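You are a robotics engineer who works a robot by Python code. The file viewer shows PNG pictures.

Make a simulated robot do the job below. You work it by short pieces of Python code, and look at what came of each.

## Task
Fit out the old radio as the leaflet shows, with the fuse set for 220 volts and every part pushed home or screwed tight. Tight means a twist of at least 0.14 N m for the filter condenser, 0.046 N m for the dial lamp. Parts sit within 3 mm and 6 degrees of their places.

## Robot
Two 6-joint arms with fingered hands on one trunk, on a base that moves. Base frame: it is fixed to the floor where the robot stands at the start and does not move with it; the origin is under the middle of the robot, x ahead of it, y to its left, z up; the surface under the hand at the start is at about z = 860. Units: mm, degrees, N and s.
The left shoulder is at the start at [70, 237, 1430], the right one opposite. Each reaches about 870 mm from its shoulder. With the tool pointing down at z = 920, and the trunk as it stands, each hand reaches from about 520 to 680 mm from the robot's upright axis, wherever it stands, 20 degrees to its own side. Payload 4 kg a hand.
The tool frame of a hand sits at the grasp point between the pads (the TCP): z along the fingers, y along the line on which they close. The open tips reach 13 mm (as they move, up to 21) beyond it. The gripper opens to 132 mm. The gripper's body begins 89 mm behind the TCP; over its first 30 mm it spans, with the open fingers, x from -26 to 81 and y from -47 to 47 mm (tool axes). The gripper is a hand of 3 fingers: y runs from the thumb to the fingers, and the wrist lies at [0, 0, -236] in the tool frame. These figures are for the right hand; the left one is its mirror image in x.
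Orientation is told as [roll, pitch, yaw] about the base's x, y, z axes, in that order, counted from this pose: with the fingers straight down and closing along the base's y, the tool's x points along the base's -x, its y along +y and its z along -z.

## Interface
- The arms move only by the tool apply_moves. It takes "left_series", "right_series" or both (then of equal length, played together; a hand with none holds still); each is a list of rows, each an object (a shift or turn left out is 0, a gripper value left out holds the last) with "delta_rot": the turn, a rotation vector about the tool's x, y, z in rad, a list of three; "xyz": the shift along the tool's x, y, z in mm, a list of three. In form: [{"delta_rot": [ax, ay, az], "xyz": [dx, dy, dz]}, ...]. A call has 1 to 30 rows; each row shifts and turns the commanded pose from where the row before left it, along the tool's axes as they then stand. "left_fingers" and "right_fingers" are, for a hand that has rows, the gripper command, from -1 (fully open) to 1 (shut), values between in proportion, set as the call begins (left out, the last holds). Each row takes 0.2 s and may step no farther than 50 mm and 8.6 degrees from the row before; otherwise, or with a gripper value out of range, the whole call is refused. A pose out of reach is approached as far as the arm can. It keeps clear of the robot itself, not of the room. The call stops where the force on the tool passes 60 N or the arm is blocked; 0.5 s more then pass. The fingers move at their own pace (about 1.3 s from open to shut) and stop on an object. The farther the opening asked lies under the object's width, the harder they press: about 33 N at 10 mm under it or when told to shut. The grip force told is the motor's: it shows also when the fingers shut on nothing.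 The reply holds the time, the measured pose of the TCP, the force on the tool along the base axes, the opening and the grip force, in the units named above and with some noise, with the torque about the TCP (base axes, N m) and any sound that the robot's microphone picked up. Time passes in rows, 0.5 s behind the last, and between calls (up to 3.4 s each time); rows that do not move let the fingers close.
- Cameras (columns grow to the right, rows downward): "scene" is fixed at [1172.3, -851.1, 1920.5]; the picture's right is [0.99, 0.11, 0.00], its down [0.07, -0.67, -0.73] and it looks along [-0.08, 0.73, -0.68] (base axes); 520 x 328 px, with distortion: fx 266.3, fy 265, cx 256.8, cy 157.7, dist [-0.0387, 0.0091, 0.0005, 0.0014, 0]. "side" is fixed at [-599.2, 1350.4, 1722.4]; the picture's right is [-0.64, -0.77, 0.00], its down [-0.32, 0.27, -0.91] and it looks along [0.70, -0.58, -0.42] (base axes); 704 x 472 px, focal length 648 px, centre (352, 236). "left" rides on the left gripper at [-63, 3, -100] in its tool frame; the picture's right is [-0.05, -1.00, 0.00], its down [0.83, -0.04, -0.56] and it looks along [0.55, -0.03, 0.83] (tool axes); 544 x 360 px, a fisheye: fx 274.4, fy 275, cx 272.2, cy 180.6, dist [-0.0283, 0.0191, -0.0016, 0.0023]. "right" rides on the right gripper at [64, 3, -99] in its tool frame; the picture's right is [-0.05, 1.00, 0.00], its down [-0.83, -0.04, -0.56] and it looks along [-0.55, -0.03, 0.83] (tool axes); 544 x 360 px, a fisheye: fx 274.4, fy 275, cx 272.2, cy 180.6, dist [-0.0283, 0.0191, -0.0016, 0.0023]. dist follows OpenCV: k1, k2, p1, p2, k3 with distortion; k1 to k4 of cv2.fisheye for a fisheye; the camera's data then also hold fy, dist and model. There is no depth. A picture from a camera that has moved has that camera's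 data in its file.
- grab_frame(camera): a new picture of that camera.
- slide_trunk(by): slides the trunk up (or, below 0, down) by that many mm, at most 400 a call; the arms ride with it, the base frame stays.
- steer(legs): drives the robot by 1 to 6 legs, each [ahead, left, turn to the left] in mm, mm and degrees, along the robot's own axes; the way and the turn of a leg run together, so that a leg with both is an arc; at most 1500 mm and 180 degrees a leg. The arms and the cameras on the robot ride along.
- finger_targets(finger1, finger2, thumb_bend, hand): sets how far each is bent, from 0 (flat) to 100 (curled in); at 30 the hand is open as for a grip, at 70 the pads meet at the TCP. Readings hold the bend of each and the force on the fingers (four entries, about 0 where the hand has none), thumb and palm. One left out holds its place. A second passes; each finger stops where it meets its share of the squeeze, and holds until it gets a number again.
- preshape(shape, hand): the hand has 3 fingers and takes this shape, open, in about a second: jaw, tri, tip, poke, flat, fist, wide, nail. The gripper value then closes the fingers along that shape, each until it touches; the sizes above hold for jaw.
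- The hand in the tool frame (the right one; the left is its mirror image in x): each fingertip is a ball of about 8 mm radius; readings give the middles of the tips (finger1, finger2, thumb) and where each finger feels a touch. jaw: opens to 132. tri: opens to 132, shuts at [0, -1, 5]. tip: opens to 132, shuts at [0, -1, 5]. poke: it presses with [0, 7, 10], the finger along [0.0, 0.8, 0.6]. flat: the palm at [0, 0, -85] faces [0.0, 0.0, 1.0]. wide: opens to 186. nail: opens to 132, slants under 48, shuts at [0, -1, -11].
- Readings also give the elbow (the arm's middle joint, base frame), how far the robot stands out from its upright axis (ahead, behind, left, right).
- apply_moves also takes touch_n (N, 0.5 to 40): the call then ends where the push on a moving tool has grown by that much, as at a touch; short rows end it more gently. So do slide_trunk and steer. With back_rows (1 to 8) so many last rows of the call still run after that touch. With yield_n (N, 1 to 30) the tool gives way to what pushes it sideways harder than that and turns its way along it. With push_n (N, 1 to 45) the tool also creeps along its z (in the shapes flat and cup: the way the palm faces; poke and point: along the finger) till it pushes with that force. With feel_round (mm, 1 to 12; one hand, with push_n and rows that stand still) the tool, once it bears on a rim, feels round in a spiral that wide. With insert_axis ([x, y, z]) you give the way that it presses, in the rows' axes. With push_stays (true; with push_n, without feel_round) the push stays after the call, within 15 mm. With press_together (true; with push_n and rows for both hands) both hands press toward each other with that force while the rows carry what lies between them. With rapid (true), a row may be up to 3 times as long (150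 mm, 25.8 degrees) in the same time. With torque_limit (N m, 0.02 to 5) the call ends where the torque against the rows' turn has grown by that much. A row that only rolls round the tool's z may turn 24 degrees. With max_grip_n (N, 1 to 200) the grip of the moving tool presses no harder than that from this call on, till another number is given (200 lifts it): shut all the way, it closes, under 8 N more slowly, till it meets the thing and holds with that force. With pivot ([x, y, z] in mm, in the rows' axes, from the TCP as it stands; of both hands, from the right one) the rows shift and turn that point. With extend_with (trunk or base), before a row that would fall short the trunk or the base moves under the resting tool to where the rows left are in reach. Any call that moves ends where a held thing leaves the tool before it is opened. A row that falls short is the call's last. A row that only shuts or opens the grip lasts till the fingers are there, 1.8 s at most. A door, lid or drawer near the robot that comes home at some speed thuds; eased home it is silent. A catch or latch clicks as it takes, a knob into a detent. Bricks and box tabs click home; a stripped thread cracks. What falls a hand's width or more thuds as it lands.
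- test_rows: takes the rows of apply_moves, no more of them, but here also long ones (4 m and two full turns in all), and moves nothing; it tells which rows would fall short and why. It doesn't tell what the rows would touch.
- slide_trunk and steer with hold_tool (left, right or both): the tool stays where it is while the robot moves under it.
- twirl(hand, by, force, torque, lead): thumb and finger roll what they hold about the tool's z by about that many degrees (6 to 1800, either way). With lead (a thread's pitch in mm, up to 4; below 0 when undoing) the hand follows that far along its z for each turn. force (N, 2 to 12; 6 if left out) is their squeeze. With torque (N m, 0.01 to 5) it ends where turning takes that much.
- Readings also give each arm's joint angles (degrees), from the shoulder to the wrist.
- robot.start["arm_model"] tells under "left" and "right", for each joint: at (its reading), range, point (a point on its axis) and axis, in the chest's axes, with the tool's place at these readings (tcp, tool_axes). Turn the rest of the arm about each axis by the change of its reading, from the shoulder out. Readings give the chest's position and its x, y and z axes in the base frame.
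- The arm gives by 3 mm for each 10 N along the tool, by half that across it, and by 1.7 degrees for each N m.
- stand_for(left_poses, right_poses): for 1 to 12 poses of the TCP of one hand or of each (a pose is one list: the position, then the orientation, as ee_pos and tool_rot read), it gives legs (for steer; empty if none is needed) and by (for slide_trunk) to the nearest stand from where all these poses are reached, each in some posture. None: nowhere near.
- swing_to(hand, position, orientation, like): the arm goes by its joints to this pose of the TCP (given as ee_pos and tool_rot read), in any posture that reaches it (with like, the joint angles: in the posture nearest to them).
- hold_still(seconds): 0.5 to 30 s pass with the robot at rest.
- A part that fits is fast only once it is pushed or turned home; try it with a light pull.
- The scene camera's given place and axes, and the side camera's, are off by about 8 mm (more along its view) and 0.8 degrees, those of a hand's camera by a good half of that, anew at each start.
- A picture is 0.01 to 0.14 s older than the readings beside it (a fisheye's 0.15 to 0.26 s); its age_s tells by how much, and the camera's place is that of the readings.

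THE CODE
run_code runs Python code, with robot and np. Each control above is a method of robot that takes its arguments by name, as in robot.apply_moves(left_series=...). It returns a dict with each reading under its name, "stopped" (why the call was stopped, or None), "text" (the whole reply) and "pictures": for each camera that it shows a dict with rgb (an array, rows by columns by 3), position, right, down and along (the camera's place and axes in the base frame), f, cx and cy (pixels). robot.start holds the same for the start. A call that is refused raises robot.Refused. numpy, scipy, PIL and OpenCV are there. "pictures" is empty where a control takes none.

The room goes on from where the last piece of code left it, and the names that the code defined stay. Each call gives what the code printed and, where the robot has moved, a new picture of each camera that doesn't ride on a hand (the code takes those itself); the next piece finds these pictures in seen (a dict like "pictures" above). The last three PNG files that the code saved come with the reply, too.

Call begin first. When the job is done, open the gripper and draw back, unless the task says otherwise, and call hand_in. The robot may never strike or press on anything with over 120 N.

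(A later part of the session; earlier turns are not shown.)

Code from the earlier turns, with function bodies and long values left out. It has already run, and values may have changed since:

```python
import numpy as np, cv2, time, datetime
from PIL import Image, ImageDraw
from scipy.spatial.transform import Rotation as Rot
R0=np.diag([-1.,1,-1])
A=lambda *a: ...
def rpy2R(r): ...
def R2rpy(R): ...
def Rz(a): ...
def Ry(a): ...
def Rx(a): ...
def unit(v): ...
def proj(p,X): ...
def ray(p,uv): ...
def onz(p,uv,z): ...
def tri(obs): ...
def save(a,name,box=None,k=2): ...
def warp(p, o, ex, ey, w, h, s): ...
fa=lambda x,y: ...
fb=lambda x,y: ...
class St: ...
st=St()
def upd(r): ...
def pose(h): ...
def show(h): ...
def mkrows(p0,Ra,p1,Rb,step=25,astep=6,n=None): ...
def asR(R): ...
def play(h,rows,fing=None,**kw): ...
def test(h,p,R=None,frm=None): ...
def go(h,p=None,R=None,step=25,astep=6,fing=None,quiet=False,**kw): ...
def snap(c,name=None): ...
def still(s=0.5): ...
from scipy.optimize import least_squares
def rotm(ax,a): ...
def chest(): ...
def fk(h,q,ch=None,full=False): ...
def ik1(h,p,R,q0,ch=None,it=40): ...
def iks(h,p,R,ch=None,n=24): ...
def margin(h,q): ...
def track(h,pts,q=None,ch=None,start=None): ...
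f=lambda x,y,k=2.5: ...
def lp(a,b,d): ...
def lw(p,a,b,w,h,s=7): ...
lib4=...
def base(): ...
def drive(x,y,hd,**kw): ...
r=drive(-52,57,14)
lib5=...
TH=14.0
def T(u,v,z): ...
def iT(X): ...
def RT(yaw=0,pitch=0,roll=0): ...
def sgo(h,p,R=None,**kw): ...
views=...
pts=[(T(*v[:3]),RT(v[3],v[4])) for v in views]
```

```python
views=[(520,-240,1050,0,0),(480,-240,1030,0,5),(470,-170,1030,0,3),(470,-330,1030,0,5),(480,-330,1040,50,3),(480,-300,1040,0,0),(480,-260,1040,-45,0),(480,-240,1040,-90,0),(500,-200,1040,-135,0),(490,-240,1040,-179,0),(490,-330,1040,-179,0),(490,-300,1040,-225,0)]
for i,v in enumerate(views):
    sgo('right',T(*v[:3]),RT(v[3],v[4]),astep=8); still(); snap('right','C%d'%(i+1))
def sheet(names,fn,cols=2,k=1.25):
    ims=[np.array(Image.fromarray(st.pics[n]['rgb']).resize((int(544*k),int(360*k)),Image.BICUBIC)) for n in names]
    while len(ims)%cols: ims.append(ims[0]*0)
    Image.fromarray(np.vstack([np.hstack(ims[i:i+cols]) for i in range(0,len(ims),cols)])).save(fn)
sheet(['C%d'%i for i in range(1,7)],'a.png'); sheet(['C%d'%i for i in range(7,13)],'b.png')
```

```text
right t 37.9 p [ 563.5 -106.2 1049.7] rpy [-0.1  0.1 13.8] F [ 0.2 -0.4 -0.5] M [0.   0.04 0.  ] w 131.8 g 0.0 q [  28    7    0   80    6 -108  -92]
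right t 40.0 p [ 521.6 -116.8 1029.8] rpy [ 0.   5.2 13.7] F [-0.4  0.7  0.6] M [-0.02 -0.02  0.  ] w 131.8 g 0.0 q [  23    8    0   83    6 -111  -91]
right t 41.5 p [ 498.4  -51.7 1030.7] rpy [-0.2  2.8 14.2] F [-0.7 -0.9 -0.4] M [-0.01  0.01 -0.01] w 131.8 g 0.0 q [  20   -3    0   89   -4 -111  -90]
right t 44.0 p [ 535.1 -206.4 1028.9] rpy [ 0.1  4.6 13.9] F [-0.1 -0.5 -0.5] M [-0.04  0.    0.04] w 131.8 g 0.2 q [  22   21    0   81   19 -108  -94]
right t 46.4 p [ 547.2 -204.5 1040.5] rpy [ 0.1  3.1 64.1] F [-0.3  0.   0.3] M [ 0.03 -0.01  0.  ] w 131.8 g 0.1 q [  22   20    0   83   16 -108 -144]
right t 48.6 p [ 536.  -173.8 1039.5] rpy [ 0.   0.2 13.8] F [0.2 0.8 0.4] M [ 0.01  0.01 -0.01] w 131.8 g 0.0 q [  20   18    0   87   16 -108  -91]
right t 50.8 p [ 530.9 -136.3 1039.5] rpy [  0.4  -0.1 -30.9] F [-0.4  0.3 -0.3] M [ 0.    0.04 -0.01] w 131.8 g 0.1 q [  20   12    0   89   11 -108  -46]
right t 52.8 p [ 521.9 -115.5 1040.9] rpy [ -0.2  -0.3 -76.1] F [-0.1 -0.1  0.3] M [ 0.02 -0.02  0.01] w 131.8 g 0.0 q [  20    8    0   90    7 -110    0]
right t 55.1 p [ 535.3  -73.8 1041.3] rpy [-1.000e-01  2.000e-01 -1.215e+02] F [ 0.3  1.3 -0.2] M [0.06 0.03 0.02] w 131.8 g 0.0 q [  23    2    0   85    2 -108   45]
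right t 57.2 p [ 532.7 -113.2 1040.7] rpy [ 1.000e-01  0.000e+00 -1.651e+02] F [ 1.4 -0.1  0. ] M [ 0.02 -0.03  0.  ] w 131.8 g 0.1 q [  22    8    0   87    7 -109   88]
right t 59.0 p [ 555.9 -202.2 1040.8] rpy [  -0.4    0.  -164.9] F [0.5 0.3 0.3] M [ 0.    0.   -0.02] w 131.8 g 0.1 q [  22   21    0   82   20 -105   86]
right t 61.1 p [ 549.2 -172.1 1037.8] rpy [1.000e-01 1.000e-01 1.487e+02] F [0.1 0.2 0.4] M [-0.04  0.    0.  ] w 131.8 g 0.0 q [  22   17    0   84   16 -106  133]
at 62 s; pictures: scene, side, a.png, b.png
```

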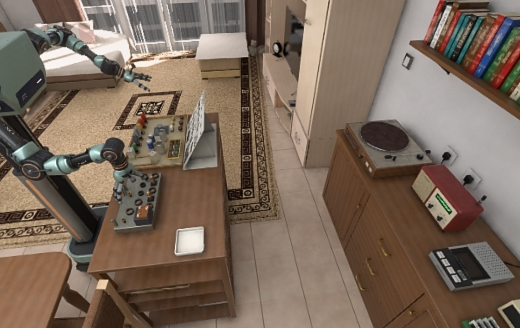

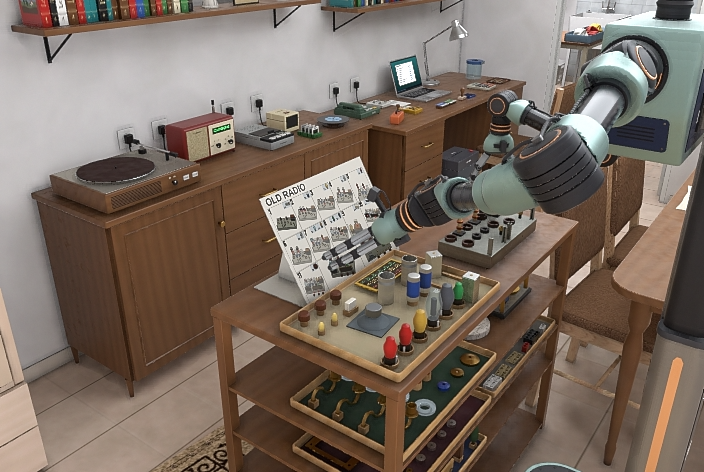

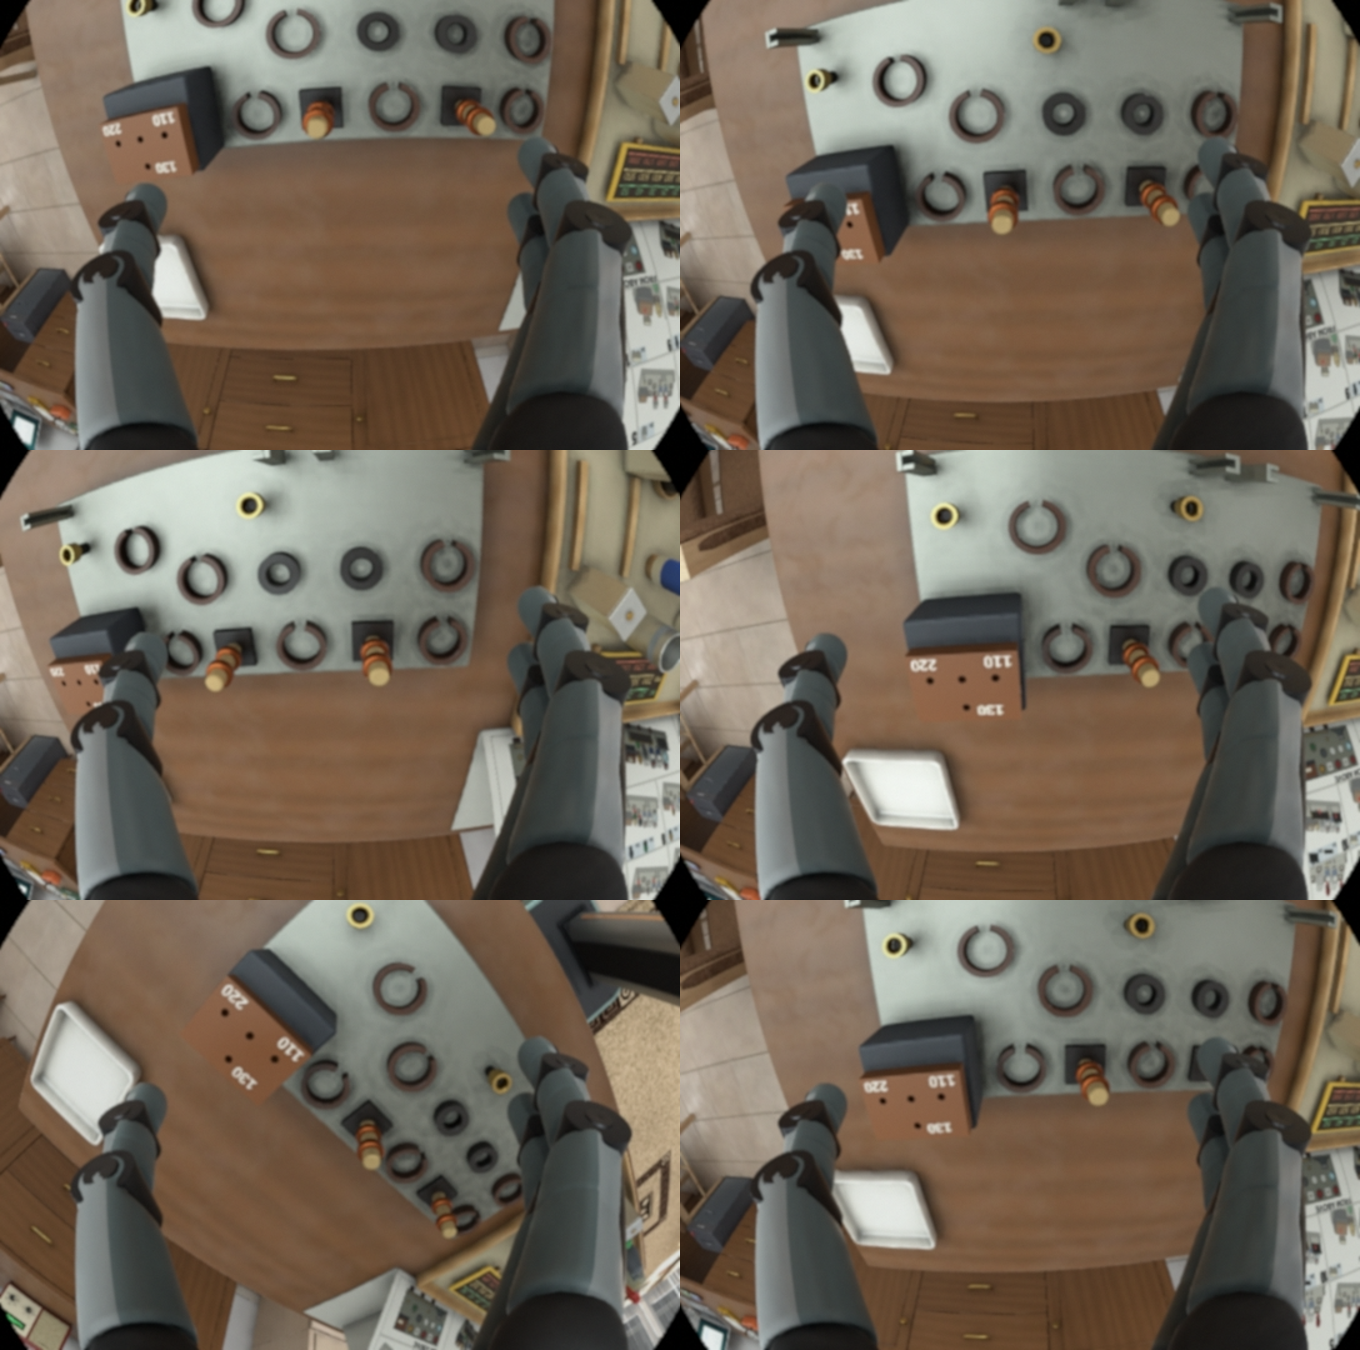

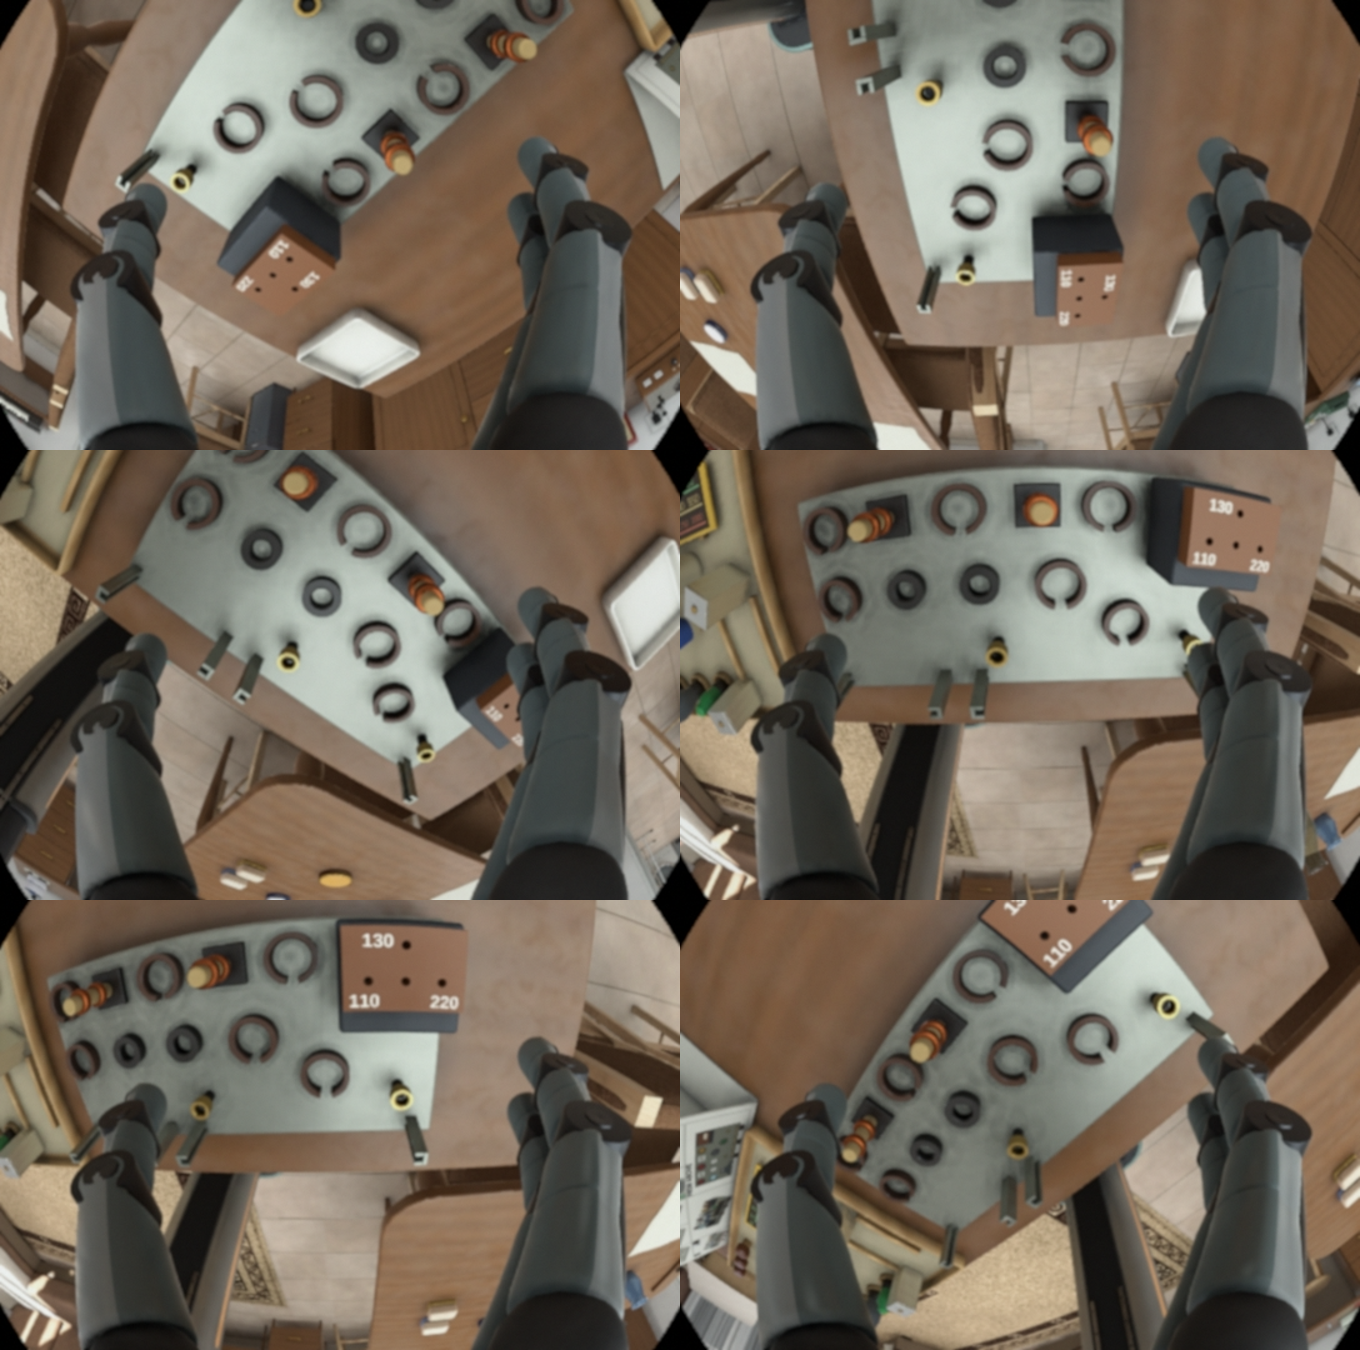

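```python
P=st.pics
def sh(x,y): return (((x%680)+.5)/1.25-.5,((y%450)+.5)/1.25-.5)
init={'h220':[('C4',930,681),('C11',442,983)],'hc':[('C4',962,679),('C11',406,981)],'h110':[('C4',995,678),('C11',368,981)],'h130':[('C4',966,707),('C11',406,944)],
'lampR':[('C4',944,516),('C11',401,1099)],'lampL':[('C4',1190,508),('C3',249,505),('C11',201,1107)],'coilR':[('C2',1002,222),('C10',1041,512)],'coilL':[('C3',378,674),('C9',296,484)],
'condL':[('C3',361,567),('C9',261,548)],'condR':[('C3',279,573),('C9',321,595),('C10',979,583)]}
X0={}
for k,o in init.items():
    X,e=tri([(P[n],sh(x,y)) for n,x,y in o]); X0[k]=X; print(k,np.round(iT(X),1),e)
EU=T(1,0,0); EV=T(0,1,0)
def top(p,X,r,s=6):  # top view: right = -v, down = -u
    return warp(p,A(X)+EU*r+EV*r,-EV,-EU,2*r,2*r,s)
rows=[]
for k in X0:
    rows.append(np.hstack([top(P['C%d'%i],X0[k],14,4) for i in range(1,13)]))
Image.fromarray(np.vstack(rows)).save('a.png')
```

```text
h220 [ 520.5 -392.5  940.1] [1.2, 1.4]
hc [ 520.7 -370.7  939.2] [1.1, 1.3]
h110 [ 520.6 -348.6  940.1] [1.3, 1.5]
h130 [ 542.9 -370.7  939. ] [1.5, 1.8]
lampR [ 417.5 -378.7  896.9] [1.1, 1.0]
lampL [ 417.  -218.7  916.1] [5.8, 9.0, 9.0]
coilR [ 530.7 -254.6  926.6] [2.1, 2.4]
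coilL [ 527.9 -145.1  935.5] [4.0, 4.6]
condL [ 467.3 -151.8  881.9] [4.1, 3.9]
condR [ 469.3 -210.2  885.7] [6.9, 2.4, 4.9]
at 62 s; pictures: a.png
```

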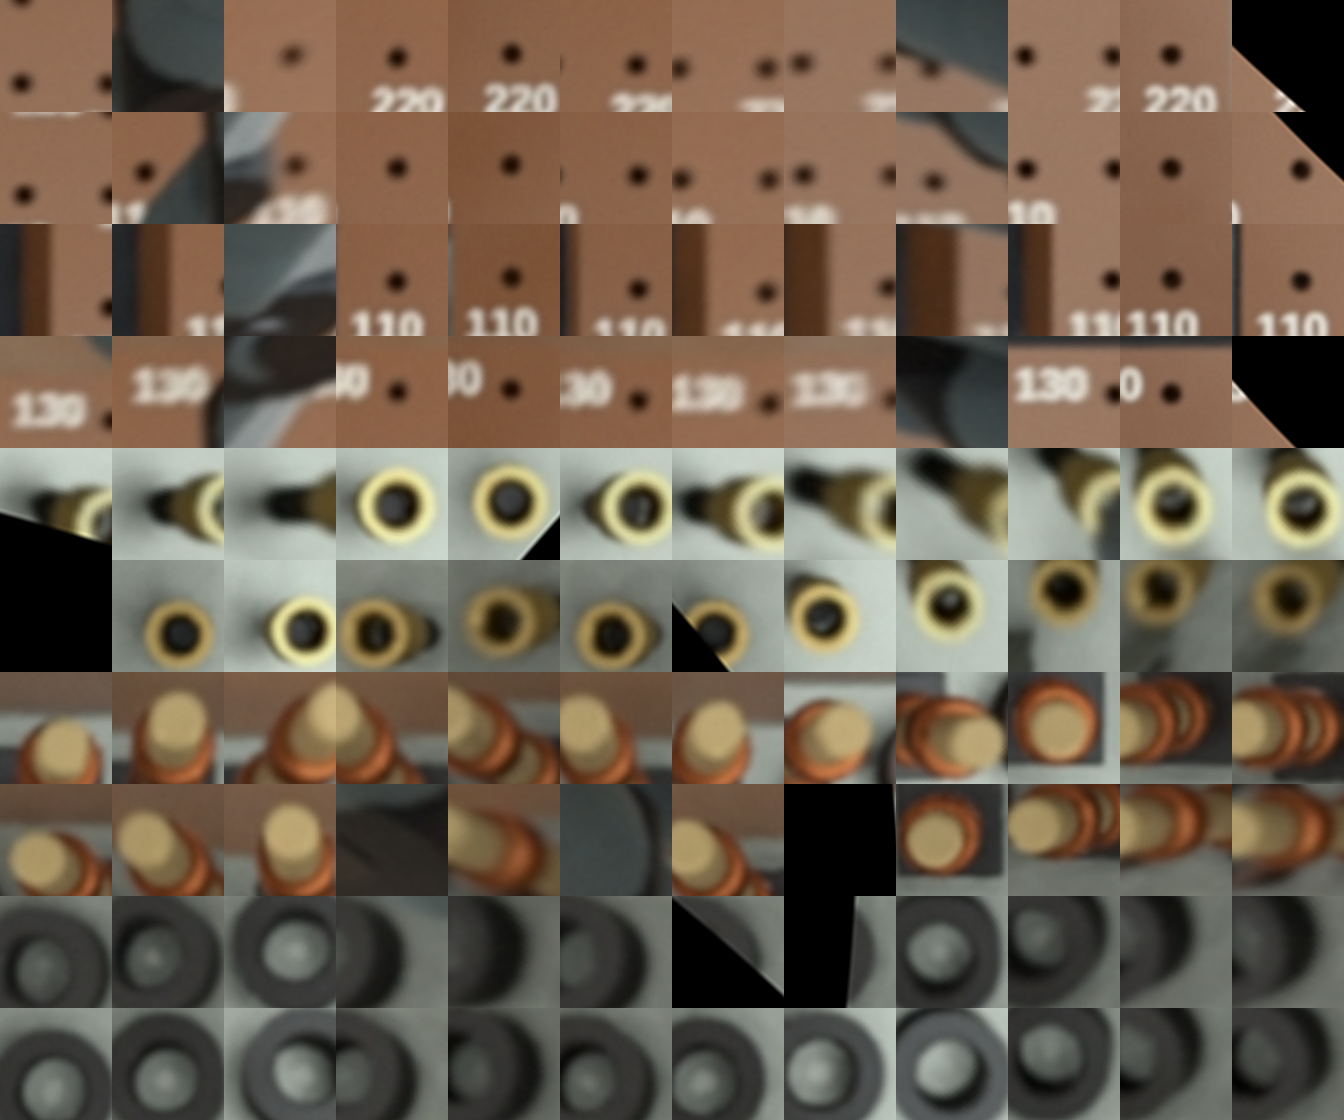

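```python
lib6=r'''
CAL={'left':np.zeros(6),'right':np.zeros(6)}
def corr(p,c):
    M=np.stack([p['right'],p['down'],p['along']],1); U,_,Vt=np.linalg.svd(M); M=U@Vt
    M2=M@Rot.from_rotvec(np.radians(c[3:])).as_matrix()
    q=dict(p); q['position']=p['position']+M@c[:3]; q['right'],q['down'],q['along']=M2.T; return q
def hand_of(p): return p['hand']
def cp(n):
    p=st.pics[n] if isinstance(n,str) else n
    return corr(p,CAL[p['hand']])
def snap(c,name=None):
    p=robot.grab_frame(camera=c)['pictures'][c]
    if c in('left','right'): p['tcp']=pose(c); p['r']=st.r; p['hand']=c
    if name: st.pics[name]=p
    return cp(p) if c in('left','right') else p
def ba(obs,X0,hand,c0=None,prior=(4,4,4,.5,.5,.5),fixed={}):
    ks=[k for k in X0 if k not in fixed]; ns=sorted({n for n,k,uv in obs})
    by={n:([k for m,k,uv in obs if m==n],np.array([uv for m,k,uv in obs if m==n])) for n in ns}
    def res(x):
        X={k:x[6+3*i:9+3*i] for i,k in enumerate(ks)}; X.update(fixed); r=[]
        for n in ns:
            p=corr(st.pics[n],x[:6]) if st.pics[n]['hand']==hand else cp(n)
            r.append((proj(p,[X[k] for k in by[n][0]])-by[n][1]).ravel())
        return np.concatenate(r+[.2*x[:6]/A(prior)])
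    x0=np.r_[CAL[hand] if c0 is None else c0,np.concatenate([X0[k] for k in ks]) if ks else []]
    s=least_squares(res,x0,loss='soft_l1',f_scale=.5)
    X={k:s.x[6+3*i:9+3*i] for i,k in enumerate(ks)}; X.update(fixed)
    r=s.fun[:-6].reshape(-1,2); i=0; per={}
    for n in ns:
        m=len(by[n][0]); per[n]=np.round(r[i:i+m].mean(0),2).tolist()+[round(float(np.sqrt((r[i:i+m]**2).sum(1).mean())),2)]; i+=m
    sig=np.sqrt(np.diag(np.linalg.pinv(s.jac.T@s.jac))[:6])*np.sqrt((r**2).mean())
    return s.x[:6],X,np.sqrt((r**2).sum(1).mean()),per,sig
'''
open('lib6.py','w').write(lib6); exec(lib6)
for n in P: P[n]['hand']='left' if n[0]=='L' else 'right'
man={'C1':dict(h220=(118,144),hc=(140,139),h110=(164,134),h130=(148,166),coilR=(318,127),coilL=(484,125)),
'C2':dict(lampR=(818,80),lampL=(1047,40),coilR=(1002,222),coilL=(1168,213),h110=(850,224)),
'C3':dict(lampR=(70,555),lampL=(249,505),coilR=(215,682),coilL=(378,674),h220=(63,683),hc=(80,682)),
'C4':dict(h220=(930,681),hc=(962,679),h110=(995,678),h130=(966,707),lampR=(944,516),lampL=(1190,508),coilR=(1149,677)),
'C5':dict(h220=(225,1012),hc=(249,1035),h110=(274,1058),h130=(228,1059),lampR=(360,915),lampL=(501,1082),coilR=(371,1160),coilL=(449,1230)),
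'C6':dict(h220=(882,1101),hc=(911,1099),h110=(941,1096),h130=(917,1125),lampR=(895,945),lampL=(1142,925),coilR=(1098,1095)),
'C7':dict(h110=(289,259),hc=(273,274),h220=(258,289),h130=(295,289),lampR=(182,181),coilR=(402,164),coilL=(524,49)),
'C8':dict(h110=(1081,279),hc=(1079,298),h220=(1078,315),h130=(1105,297),lampR=(966,276),lampL=(928,92),coilR=(1099,146)),
'C9':dict(lampL=(288,661),lampR=(426,752),coilR=(430,604),coilL=(296,484),h110=(506,706)),
'C10':dict(h110=(1209,541),hc=(1236,545),h220=(1260,549),h130=(1240,513),lampL=(997,655),coilR=(1041,512),coilL=(858,531)),
'C11':dict(h110=(368,981),hc=(406,981),h220=(442,983),h130=(406,944),lampR=(401,1099),lampL=(201,1107),coilR=(200,977),coilL=(71,1006)),
'C12':dict(h110=(1045,935),hc=(1072,909),lampR=(1167,1006),lampL=(1018,1146),coilR=(921,1050),coilL=(850,1153))}
obs=[(n,k,sh(*uv)) for n in man for k,uv in man[n].items()]
Xi={k:X0[k] for k in X0 if not k.startswith('cond')}
c,XC,rms,per,sig=ba(obs,Xi,'right'); print(np.round(c,2),sig.round(2),rms); print(per)
for k in XC: print(k,iT(XC[k]).round(1))
CAL['right']=c
Image.fromarray(np.vstack([np.hstack([top(cp('C%d'%i),XC[k],14,4) for i in range(1,13)]) for k in XC])).save('a.png')
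```

```text
[ 2.69  3.15 11.07 -0.07 -0.37 -0.14] [0.65 2.33 3.62 0.23 0.17 0.13] 1.1299801230390447
{'C1': [0.06, -1.06, 1.19], 'C10': [0.03, 0.36, 0.79], 'C11': [-1.07, 0.55, 1.63], 'C12': [0.1, -0.76, 1.39], 'C2': [0.3, 0.66, 1.15], 'C3': [-0.07, -0.53, 0.89], 'C4': [-0.63, 0.46, 0.95], 'C5': [0.43, -1.16, 1.37], 'C6': [-0.32, 0.62, 0.83], 'C7': [0.49, 0.52, 0.87], 'C8': [0.49, -0.62, 1.13], 'C9': [0.27, -0.1, 0.85]}
h220 [ 515.5 -384.9  957.3]
hc [ 515.4 -365.6  957. ]
h110 [ 515.3 -346.5  957. ]
h130 [ 535.  -365.9  956.8]
lampR [ 425.5 -372.2  918.9]
lampL [ 421.5 -221.1  919.6]
coilR [ 524.2 -252.3  947.8]
coilL [ 524.3 -150.   947.7]
at 62 s; pictures: a.png
```

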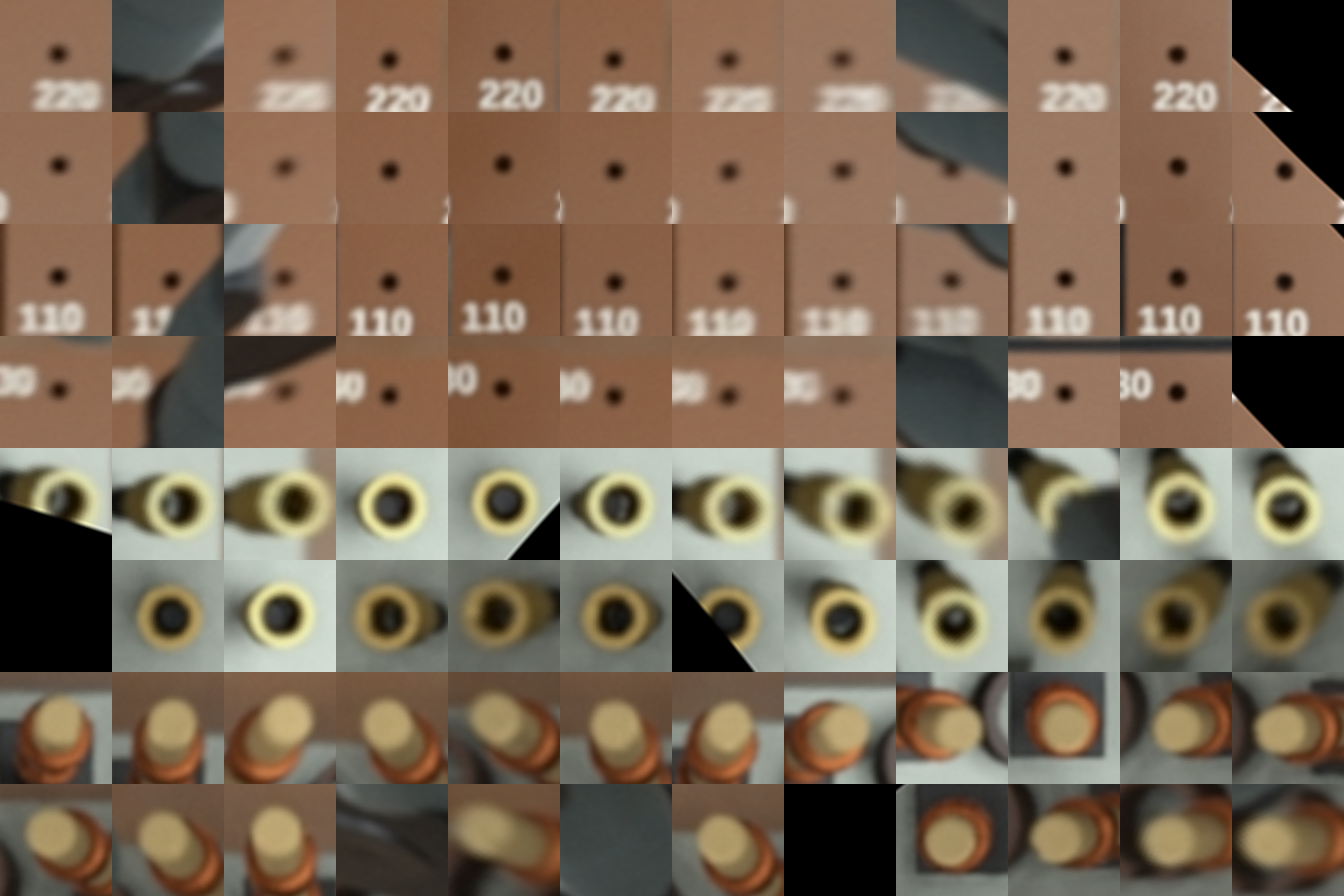

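```python
np.set_printoptions(suppress=True,precision=2,linewidth=160)
for i in range(5):
    r=still(); p=robot.grab_frame(camera='right')['pictures']['right']; print(A(r['right_ee_pos']),A(r['right_tool_rot']),p['position'],np.degrees(p['along']),np.degrees(p['right']))
views=[(490,-300,1040,-120,0,0),(470,-300,1040,-20,0,0),(450,-300,1000,0,-25,0),(400,-300,980,0,-45,0),(470,-260,1020,0,-15,30),(470,-330,1020,0,-15,-25),(490,-330,1000,0,0,0)]
pts=[(T(*v[:3]),RT(*v[3:])) for v in views]
for i in range(len(pts)): print(track('right',pts[:i+1]))
```

```text
[ 550.2 -171.6 1038.6] [  0.    0.1 148.8] [ 601.7 -208.  1136.6] [-26.26  17.81 -47.7 ] [-32.05 -47.49  -0.08]
[ 550.2 -171.6 1038.6] [  0.    0.1 148.8] [ 601.7 -208.  1136.6] [-26.26  17.81 -47.71] [-32.05 -47.49  -0.08]
[ 550.2 -171.5 1038.6] [  0.    0.1 148.9] [ 601.7 -208.  1136.6] [-26.26  17.81 -47.71] [-32.05 -47.49  -0.08]
[ 550.2 -171.5 1038.6] [  0.    0.1 148.9] [ 601.7 -207.9 1136.6] [-26.26  17.81 -47.71] [-32.05 -47.49  -0.09]
[ 550.2 -171.5 1038.6] [  0.    0.1 148.9] [ 601.7 -207.9 1136.6] [-26.26  17.81 -47.7 ] [-32.05 -47.49  -0.09]
(array([  23.,   18.,    0.,   81.,   17., -105.,   27.]), np.float64(9.1), np.float64(0.1))
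(array([  19.,   20.,    0.,   86.,   19., -106.,  -71.]), np.float64(8.8), np.float64(0.1))
(array([ -5.,  27.,   0., 104.,  24., -72., -84.]), np.float64(8.8), np.float64(0.1))
(array([-28.,  31.,   0., 109.,  15., -35., -73.]), np.float64(8.8), np.float64(0.1))
(array([  9.,  32.,   0.,  83.,  62., -82., -99.]), np.float64(8.8), np.float64(0.1))
(array([  7.,  10.,   0.,  96., -15., -89., -89.]), np.float64(8.8), np.float64(0.2))
(array([ 23.,  21.,   0.,  73.,  19., -97., -96.]), np.float64(8.8), np.float64(0.2))
at 64 s; pictures: scene, side
```

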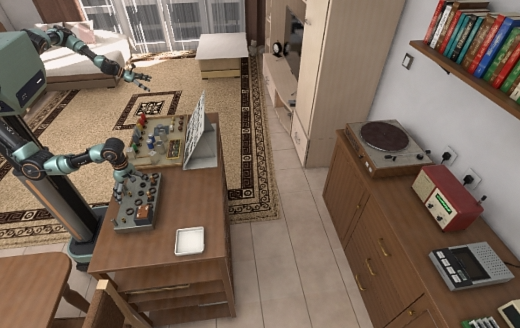

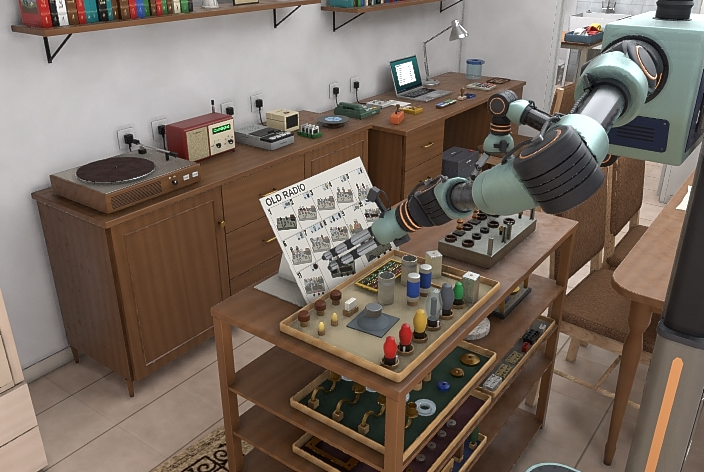

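```python
for i,v in enumerate(views):
    sgo('right',T(*v[:3]),RT(*v[3:]),astep=8); a=pose('right')[0]; still(1.0); b=pose('right')[0]; still(.5); print('   drift',b-a,pose('right')[0]-b); snap('right','C%d'%(i+13))
sheet(['C%d'%i for i in range(14,20)],'b.png')
Image.fromarray(np.vstack([np.hstack([top(cp('C%d'%i),XC[k],14,4) for i in range(13,20)]) for k in XC])).save('a.png')
```

```text
right t 67.3 p [ 546.6 -174.  1039.6] rpy [  -0.3    0.  -105.8] F [-0.7  1.  -0.1] M [0.02 0.02 0.  ] w 131.8 g 0.0 q [  22   17    0   84   16 -107   28]
   drift [-0.1 -0.2  0.1] [0.1 0.  0. ]
right t 71.8 p [ 528.3 -177.  1039.8] rpy [ 0.  -0.2 -5.6] F [-0.1 -0.3 -1.3] M [-0.02 -0.06  0.02] w 131.8 g 0.0 q [  18   18    0   90   17 -108  -71]
   drift [ 0.8 -1.2 -0.3] [0. 0. 0.]
right t 75.1 p [ 508.3 -182.7 1001. ] rpy [ -0.3 -25.   13.9] F [0.4 0.1 0.3] M [0.02 0.04 0.03] w 131.8 g 0.0 q [ -6  25   0 106  21 -74 -83]
   drift [ 0.2  0.3 -0.1] [ 0.  -0.1  0. ]
right t 77.8 p [ 460.2 -194.3  978.8] rpy [  0.2 -45.   14.1] F [0.1 0.4 0.1] M [0.03 0.01 0.01] w 131.8 g 0.1 q [-28  29   0 111  13 -36 -73]
   drift [ 0.1 -0.2 -0.2] [0. 0. 0.]
right t 81.0 p [ 519.7 -137.5 1019.1] rpy [ 30.3 -15.3  13.6] F [0.4 0.1 0.4] M [-0.02  0.    0.01] w 131.8 g 0.0 q [  7  31   0  87  61 -82 -97]
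   drift [0.2 1.3 0.8] [0.  0.1 0.1]
right t 84.3 p [ 534.5 -206.8 1020.8] rpy [-25.4 -14.9  14.2] F [ 0.5 -0.2  0.1] M [ 0.    0.05 -0.03] w 131.9 g 0.1 q [  6   8   0  99 -18 -90 -89]
   drift [0.  0.3 0. ] [0.  0.  0.1]
right t 87.1 p [ 557.  -201.4  999.1] rpy [-0.2  0.  13.9] F [ 0.3 -0.6 -0.7] M [ 0.   -0.03 -0.05] w 131.9 g 0.0 q [ 22  20   0  76  17 -99 -95]
   drift [-0.2  0.2 -0.2] [0.  0.1 0. ]
at 89 s; pictures: scene, side, b.png, a.png
```

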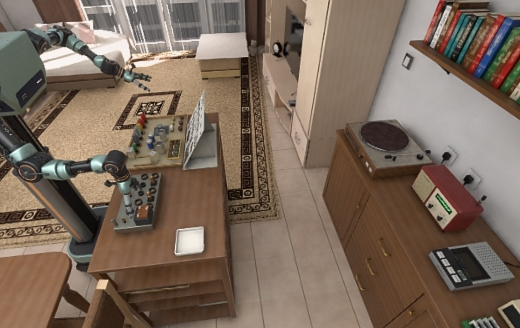

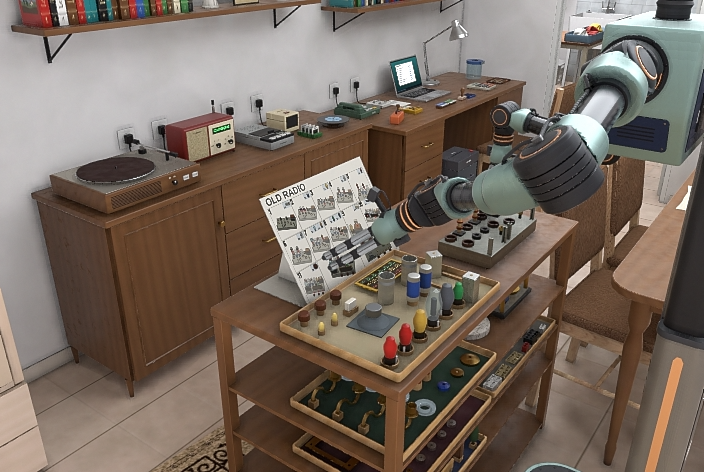

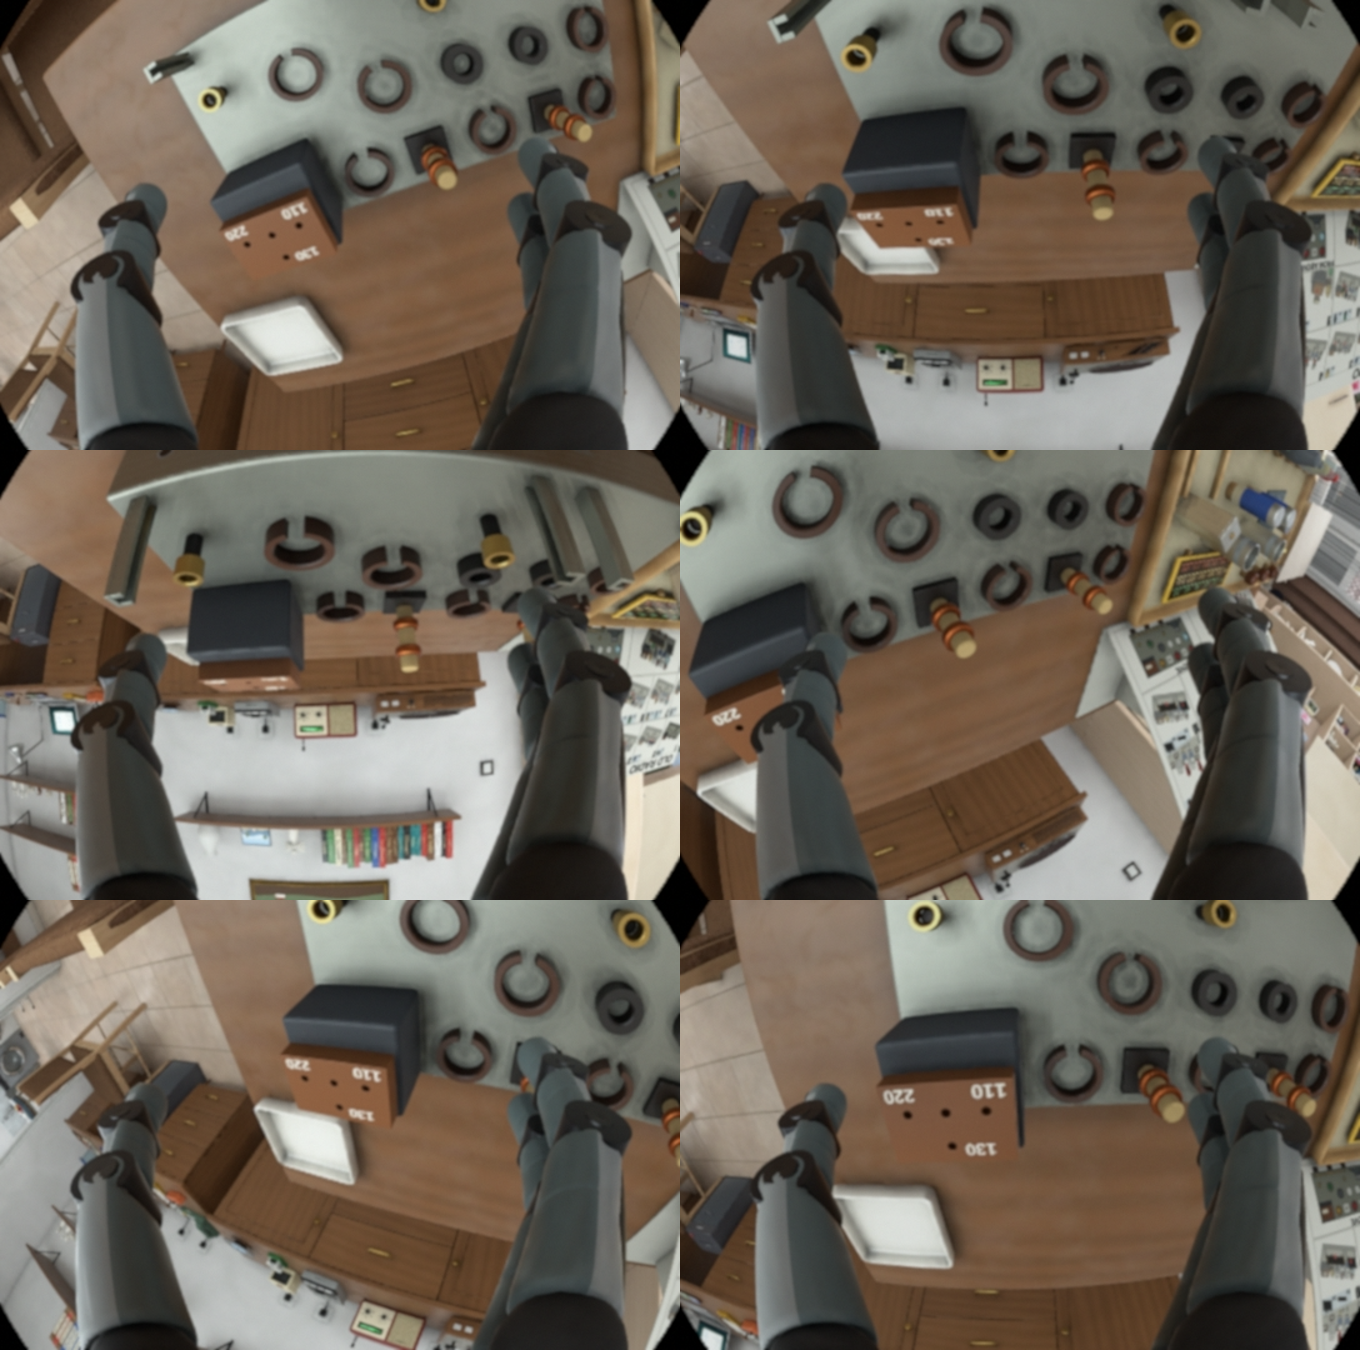

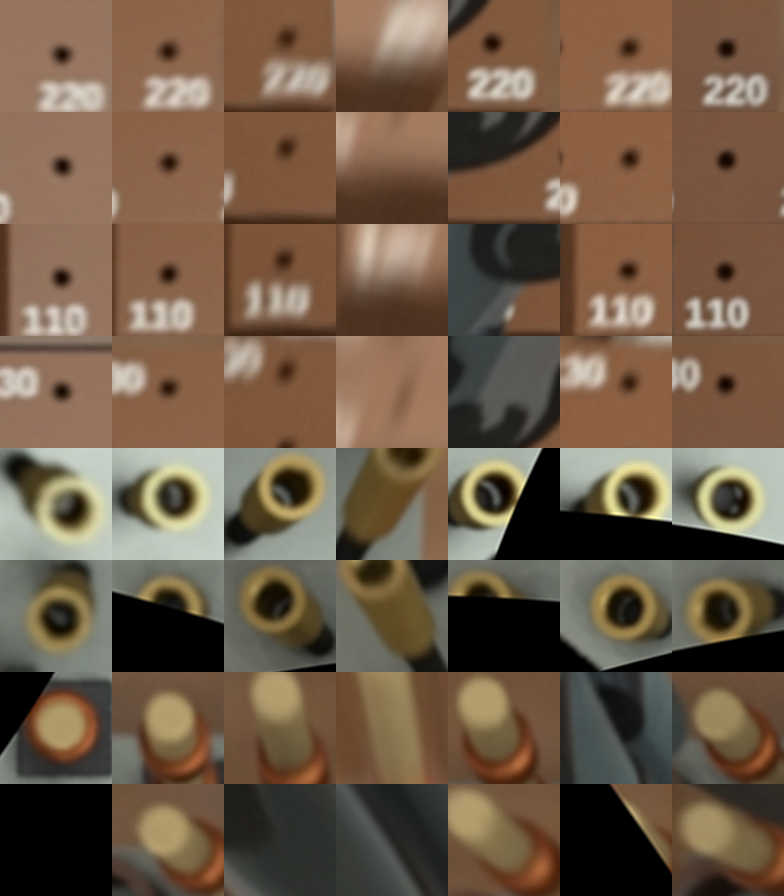

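```python
man.update({'C14':dict(h220=(247,244),hc=(272,235),h110=(299,225),h130=(286,257),lampR=(210,100),coilR=(447,180),coilL=(582,131)),
'C15':dict(h220=(879,224),hc=(909,222),h110=(940,220),h130=(918,239),lampR=(857,59),lampL=(1186,36),coilR=(1102,211)),
'C16':dict(lampR=(188,580),lampL=(500,563),coilR=(408,668)),
'C17':dict(h220=(739,727),lampR=(692,528),coilR=(966,648),coilL=(1104,605)),
'C18':dict(h220=(304,1078),hc=(334,1083),h110=(365,1088),h130=(339,1107),lampR=(320,910),lampL=(634,930)),
'C19':dict(h220=(907,1115),hc=(946,1113),h110=(986,1111),h130=(952,1146),lampR=(925,916),lampL=(1223,914),coilR=(1174,1111),coilL=(1307,1108))})
obs=[(n,k,sh(*uv)) for n in man for k,uv in man[n].items()]
c,XC,rms,per,sig=ba(obs,XC,'right'); print(c,sig,rms); CAL['right']=c
from scipy import ndimage as ndi
def refine(p,X,kind,uv):
    Xc=onz(p,uv,X[2]); s=8; r=11; im=top(p,Xc,r,s).astype(float); n=im.shape[0]
    yy,xx=np.mgrid[:n,:n]
    if kind=='h':
        g=im.sum(2); d=np.hypot(xx-n/2,yy-n/2)/s; bg=np.median(g[(d>3.5)&(d<4.5)]); w=np.clip(bg-g-.25*(bg-g[d<2].min()),0,None)*(d<3.5)
        cx,cy=(w*xx).sum()/w.sum(),(w*yy).sum()/w.sum()
    else:
        return uv
    return proj(p,Xc+EU*(r-cy/s)+EV*(r-cx/s))[0]
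obs2=[(n,k,refine(cp(n),XC[k],k[0],uv)) for n,k,uv in obs]
obs2+=[('C13',k,refine(cp('C13'),XC[k],'h',proj(cp('C13'),XC[k])[0])) for k in XC if k[0]=='h']
c,XC,rms,per,sig=ba(obs2,XC,'right'); print(c,sig,rms); print(per); CAL['right']=c
for k in XC: print(k,iT(XC[k]).round(1))
Image.fromarray(np.vstack([np.hstack([top(cp('C%d'%i),XC[k],10,4) for i in range(1,20)]) for k in XC])).save('a.png')
# fingertips check
p=cp('C19'); tp,tR=p['tcp']; im=Image.fromarray(p['rgb']).resize((544*3,360*3),Image.BICUBIC); d=ImageDraw.Draw(im)
for t in p['r']['right_fingertips']:
    X=tp+tR@A(t); v=unit(X-p['position']); a=unit(np.cross(v,[0,0,1])); b=np.cross(v,a)
    for uv in proj(p,[X+8*(a*np.cos(w)+b*np.sin(w)) for w in np.linspace(0,6.28,24)]): 
        x,y=(uv+.5)*3-.5; d.ellipse([x-1,y-1,x+1,y+1],fill='red')
im.save('b.png')
```

```text
[ 1.68  6.43  4.53 -0.3  -0.11 -0.22] [0.7  0.93 0.57 0.24 0.18 0.14] 1.3974636368317908
[ 1.73  6.53  4.58 -0.26 -0.1  -0.24] [0.64 0.89 0.57 0.22 0.17 0.14] 1.3838751544197245
{'C1': [0.35, -0.49, 0.76], 'C10': [0.15, 0.63, 0.84], 'C11': [-1.24, 0.5, 2.01], 'C12': [-0.08, -0.35, 1.45], 'C13': [-0.72, -1.12, 1.34], 'C14': [0.01, -0.82, 1.14], 'C15': [0.86, 0.15, 1.26], 'C16': [-0.81, -1.54, 1.94], 'C17': [-0.37, 0.09, 0.84], 'C18': [0.05, 1.26, 1.62], 'C19': [-0.9, -1.52, 1.87], 'C2': [0.41, 0.69, 1.54], 'C3': [-0.44, -0.32, 0.97], 'C4': [-0.16, 0.89, 1.08], 'C5': [0.23, -0.85, 1.01], 'C6': [0.04, 1.48, 1.51], 'C7': [1.16, 1.0, 1.71], 'C8': [0.98, -0.43, 1.28], 'C9': [0.33, 0.29, 1.08]}
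h220 [ 516.2 -384.9  964.6]
hc [ 516.1 -365.5  964.8]
h110 [ 515.9 -346.4  964.7]
h130 [ 535.3 -365.5  964.8]
lampR [ 426.4 -371.9  928.4]
lampL [ 421.8 -221.1  928.8]
coilR [ 524.5 -252.2  956.4]
coilL [ 524.1 -150.   956.4]
at 89 s; pictures: a.png, b.png
```

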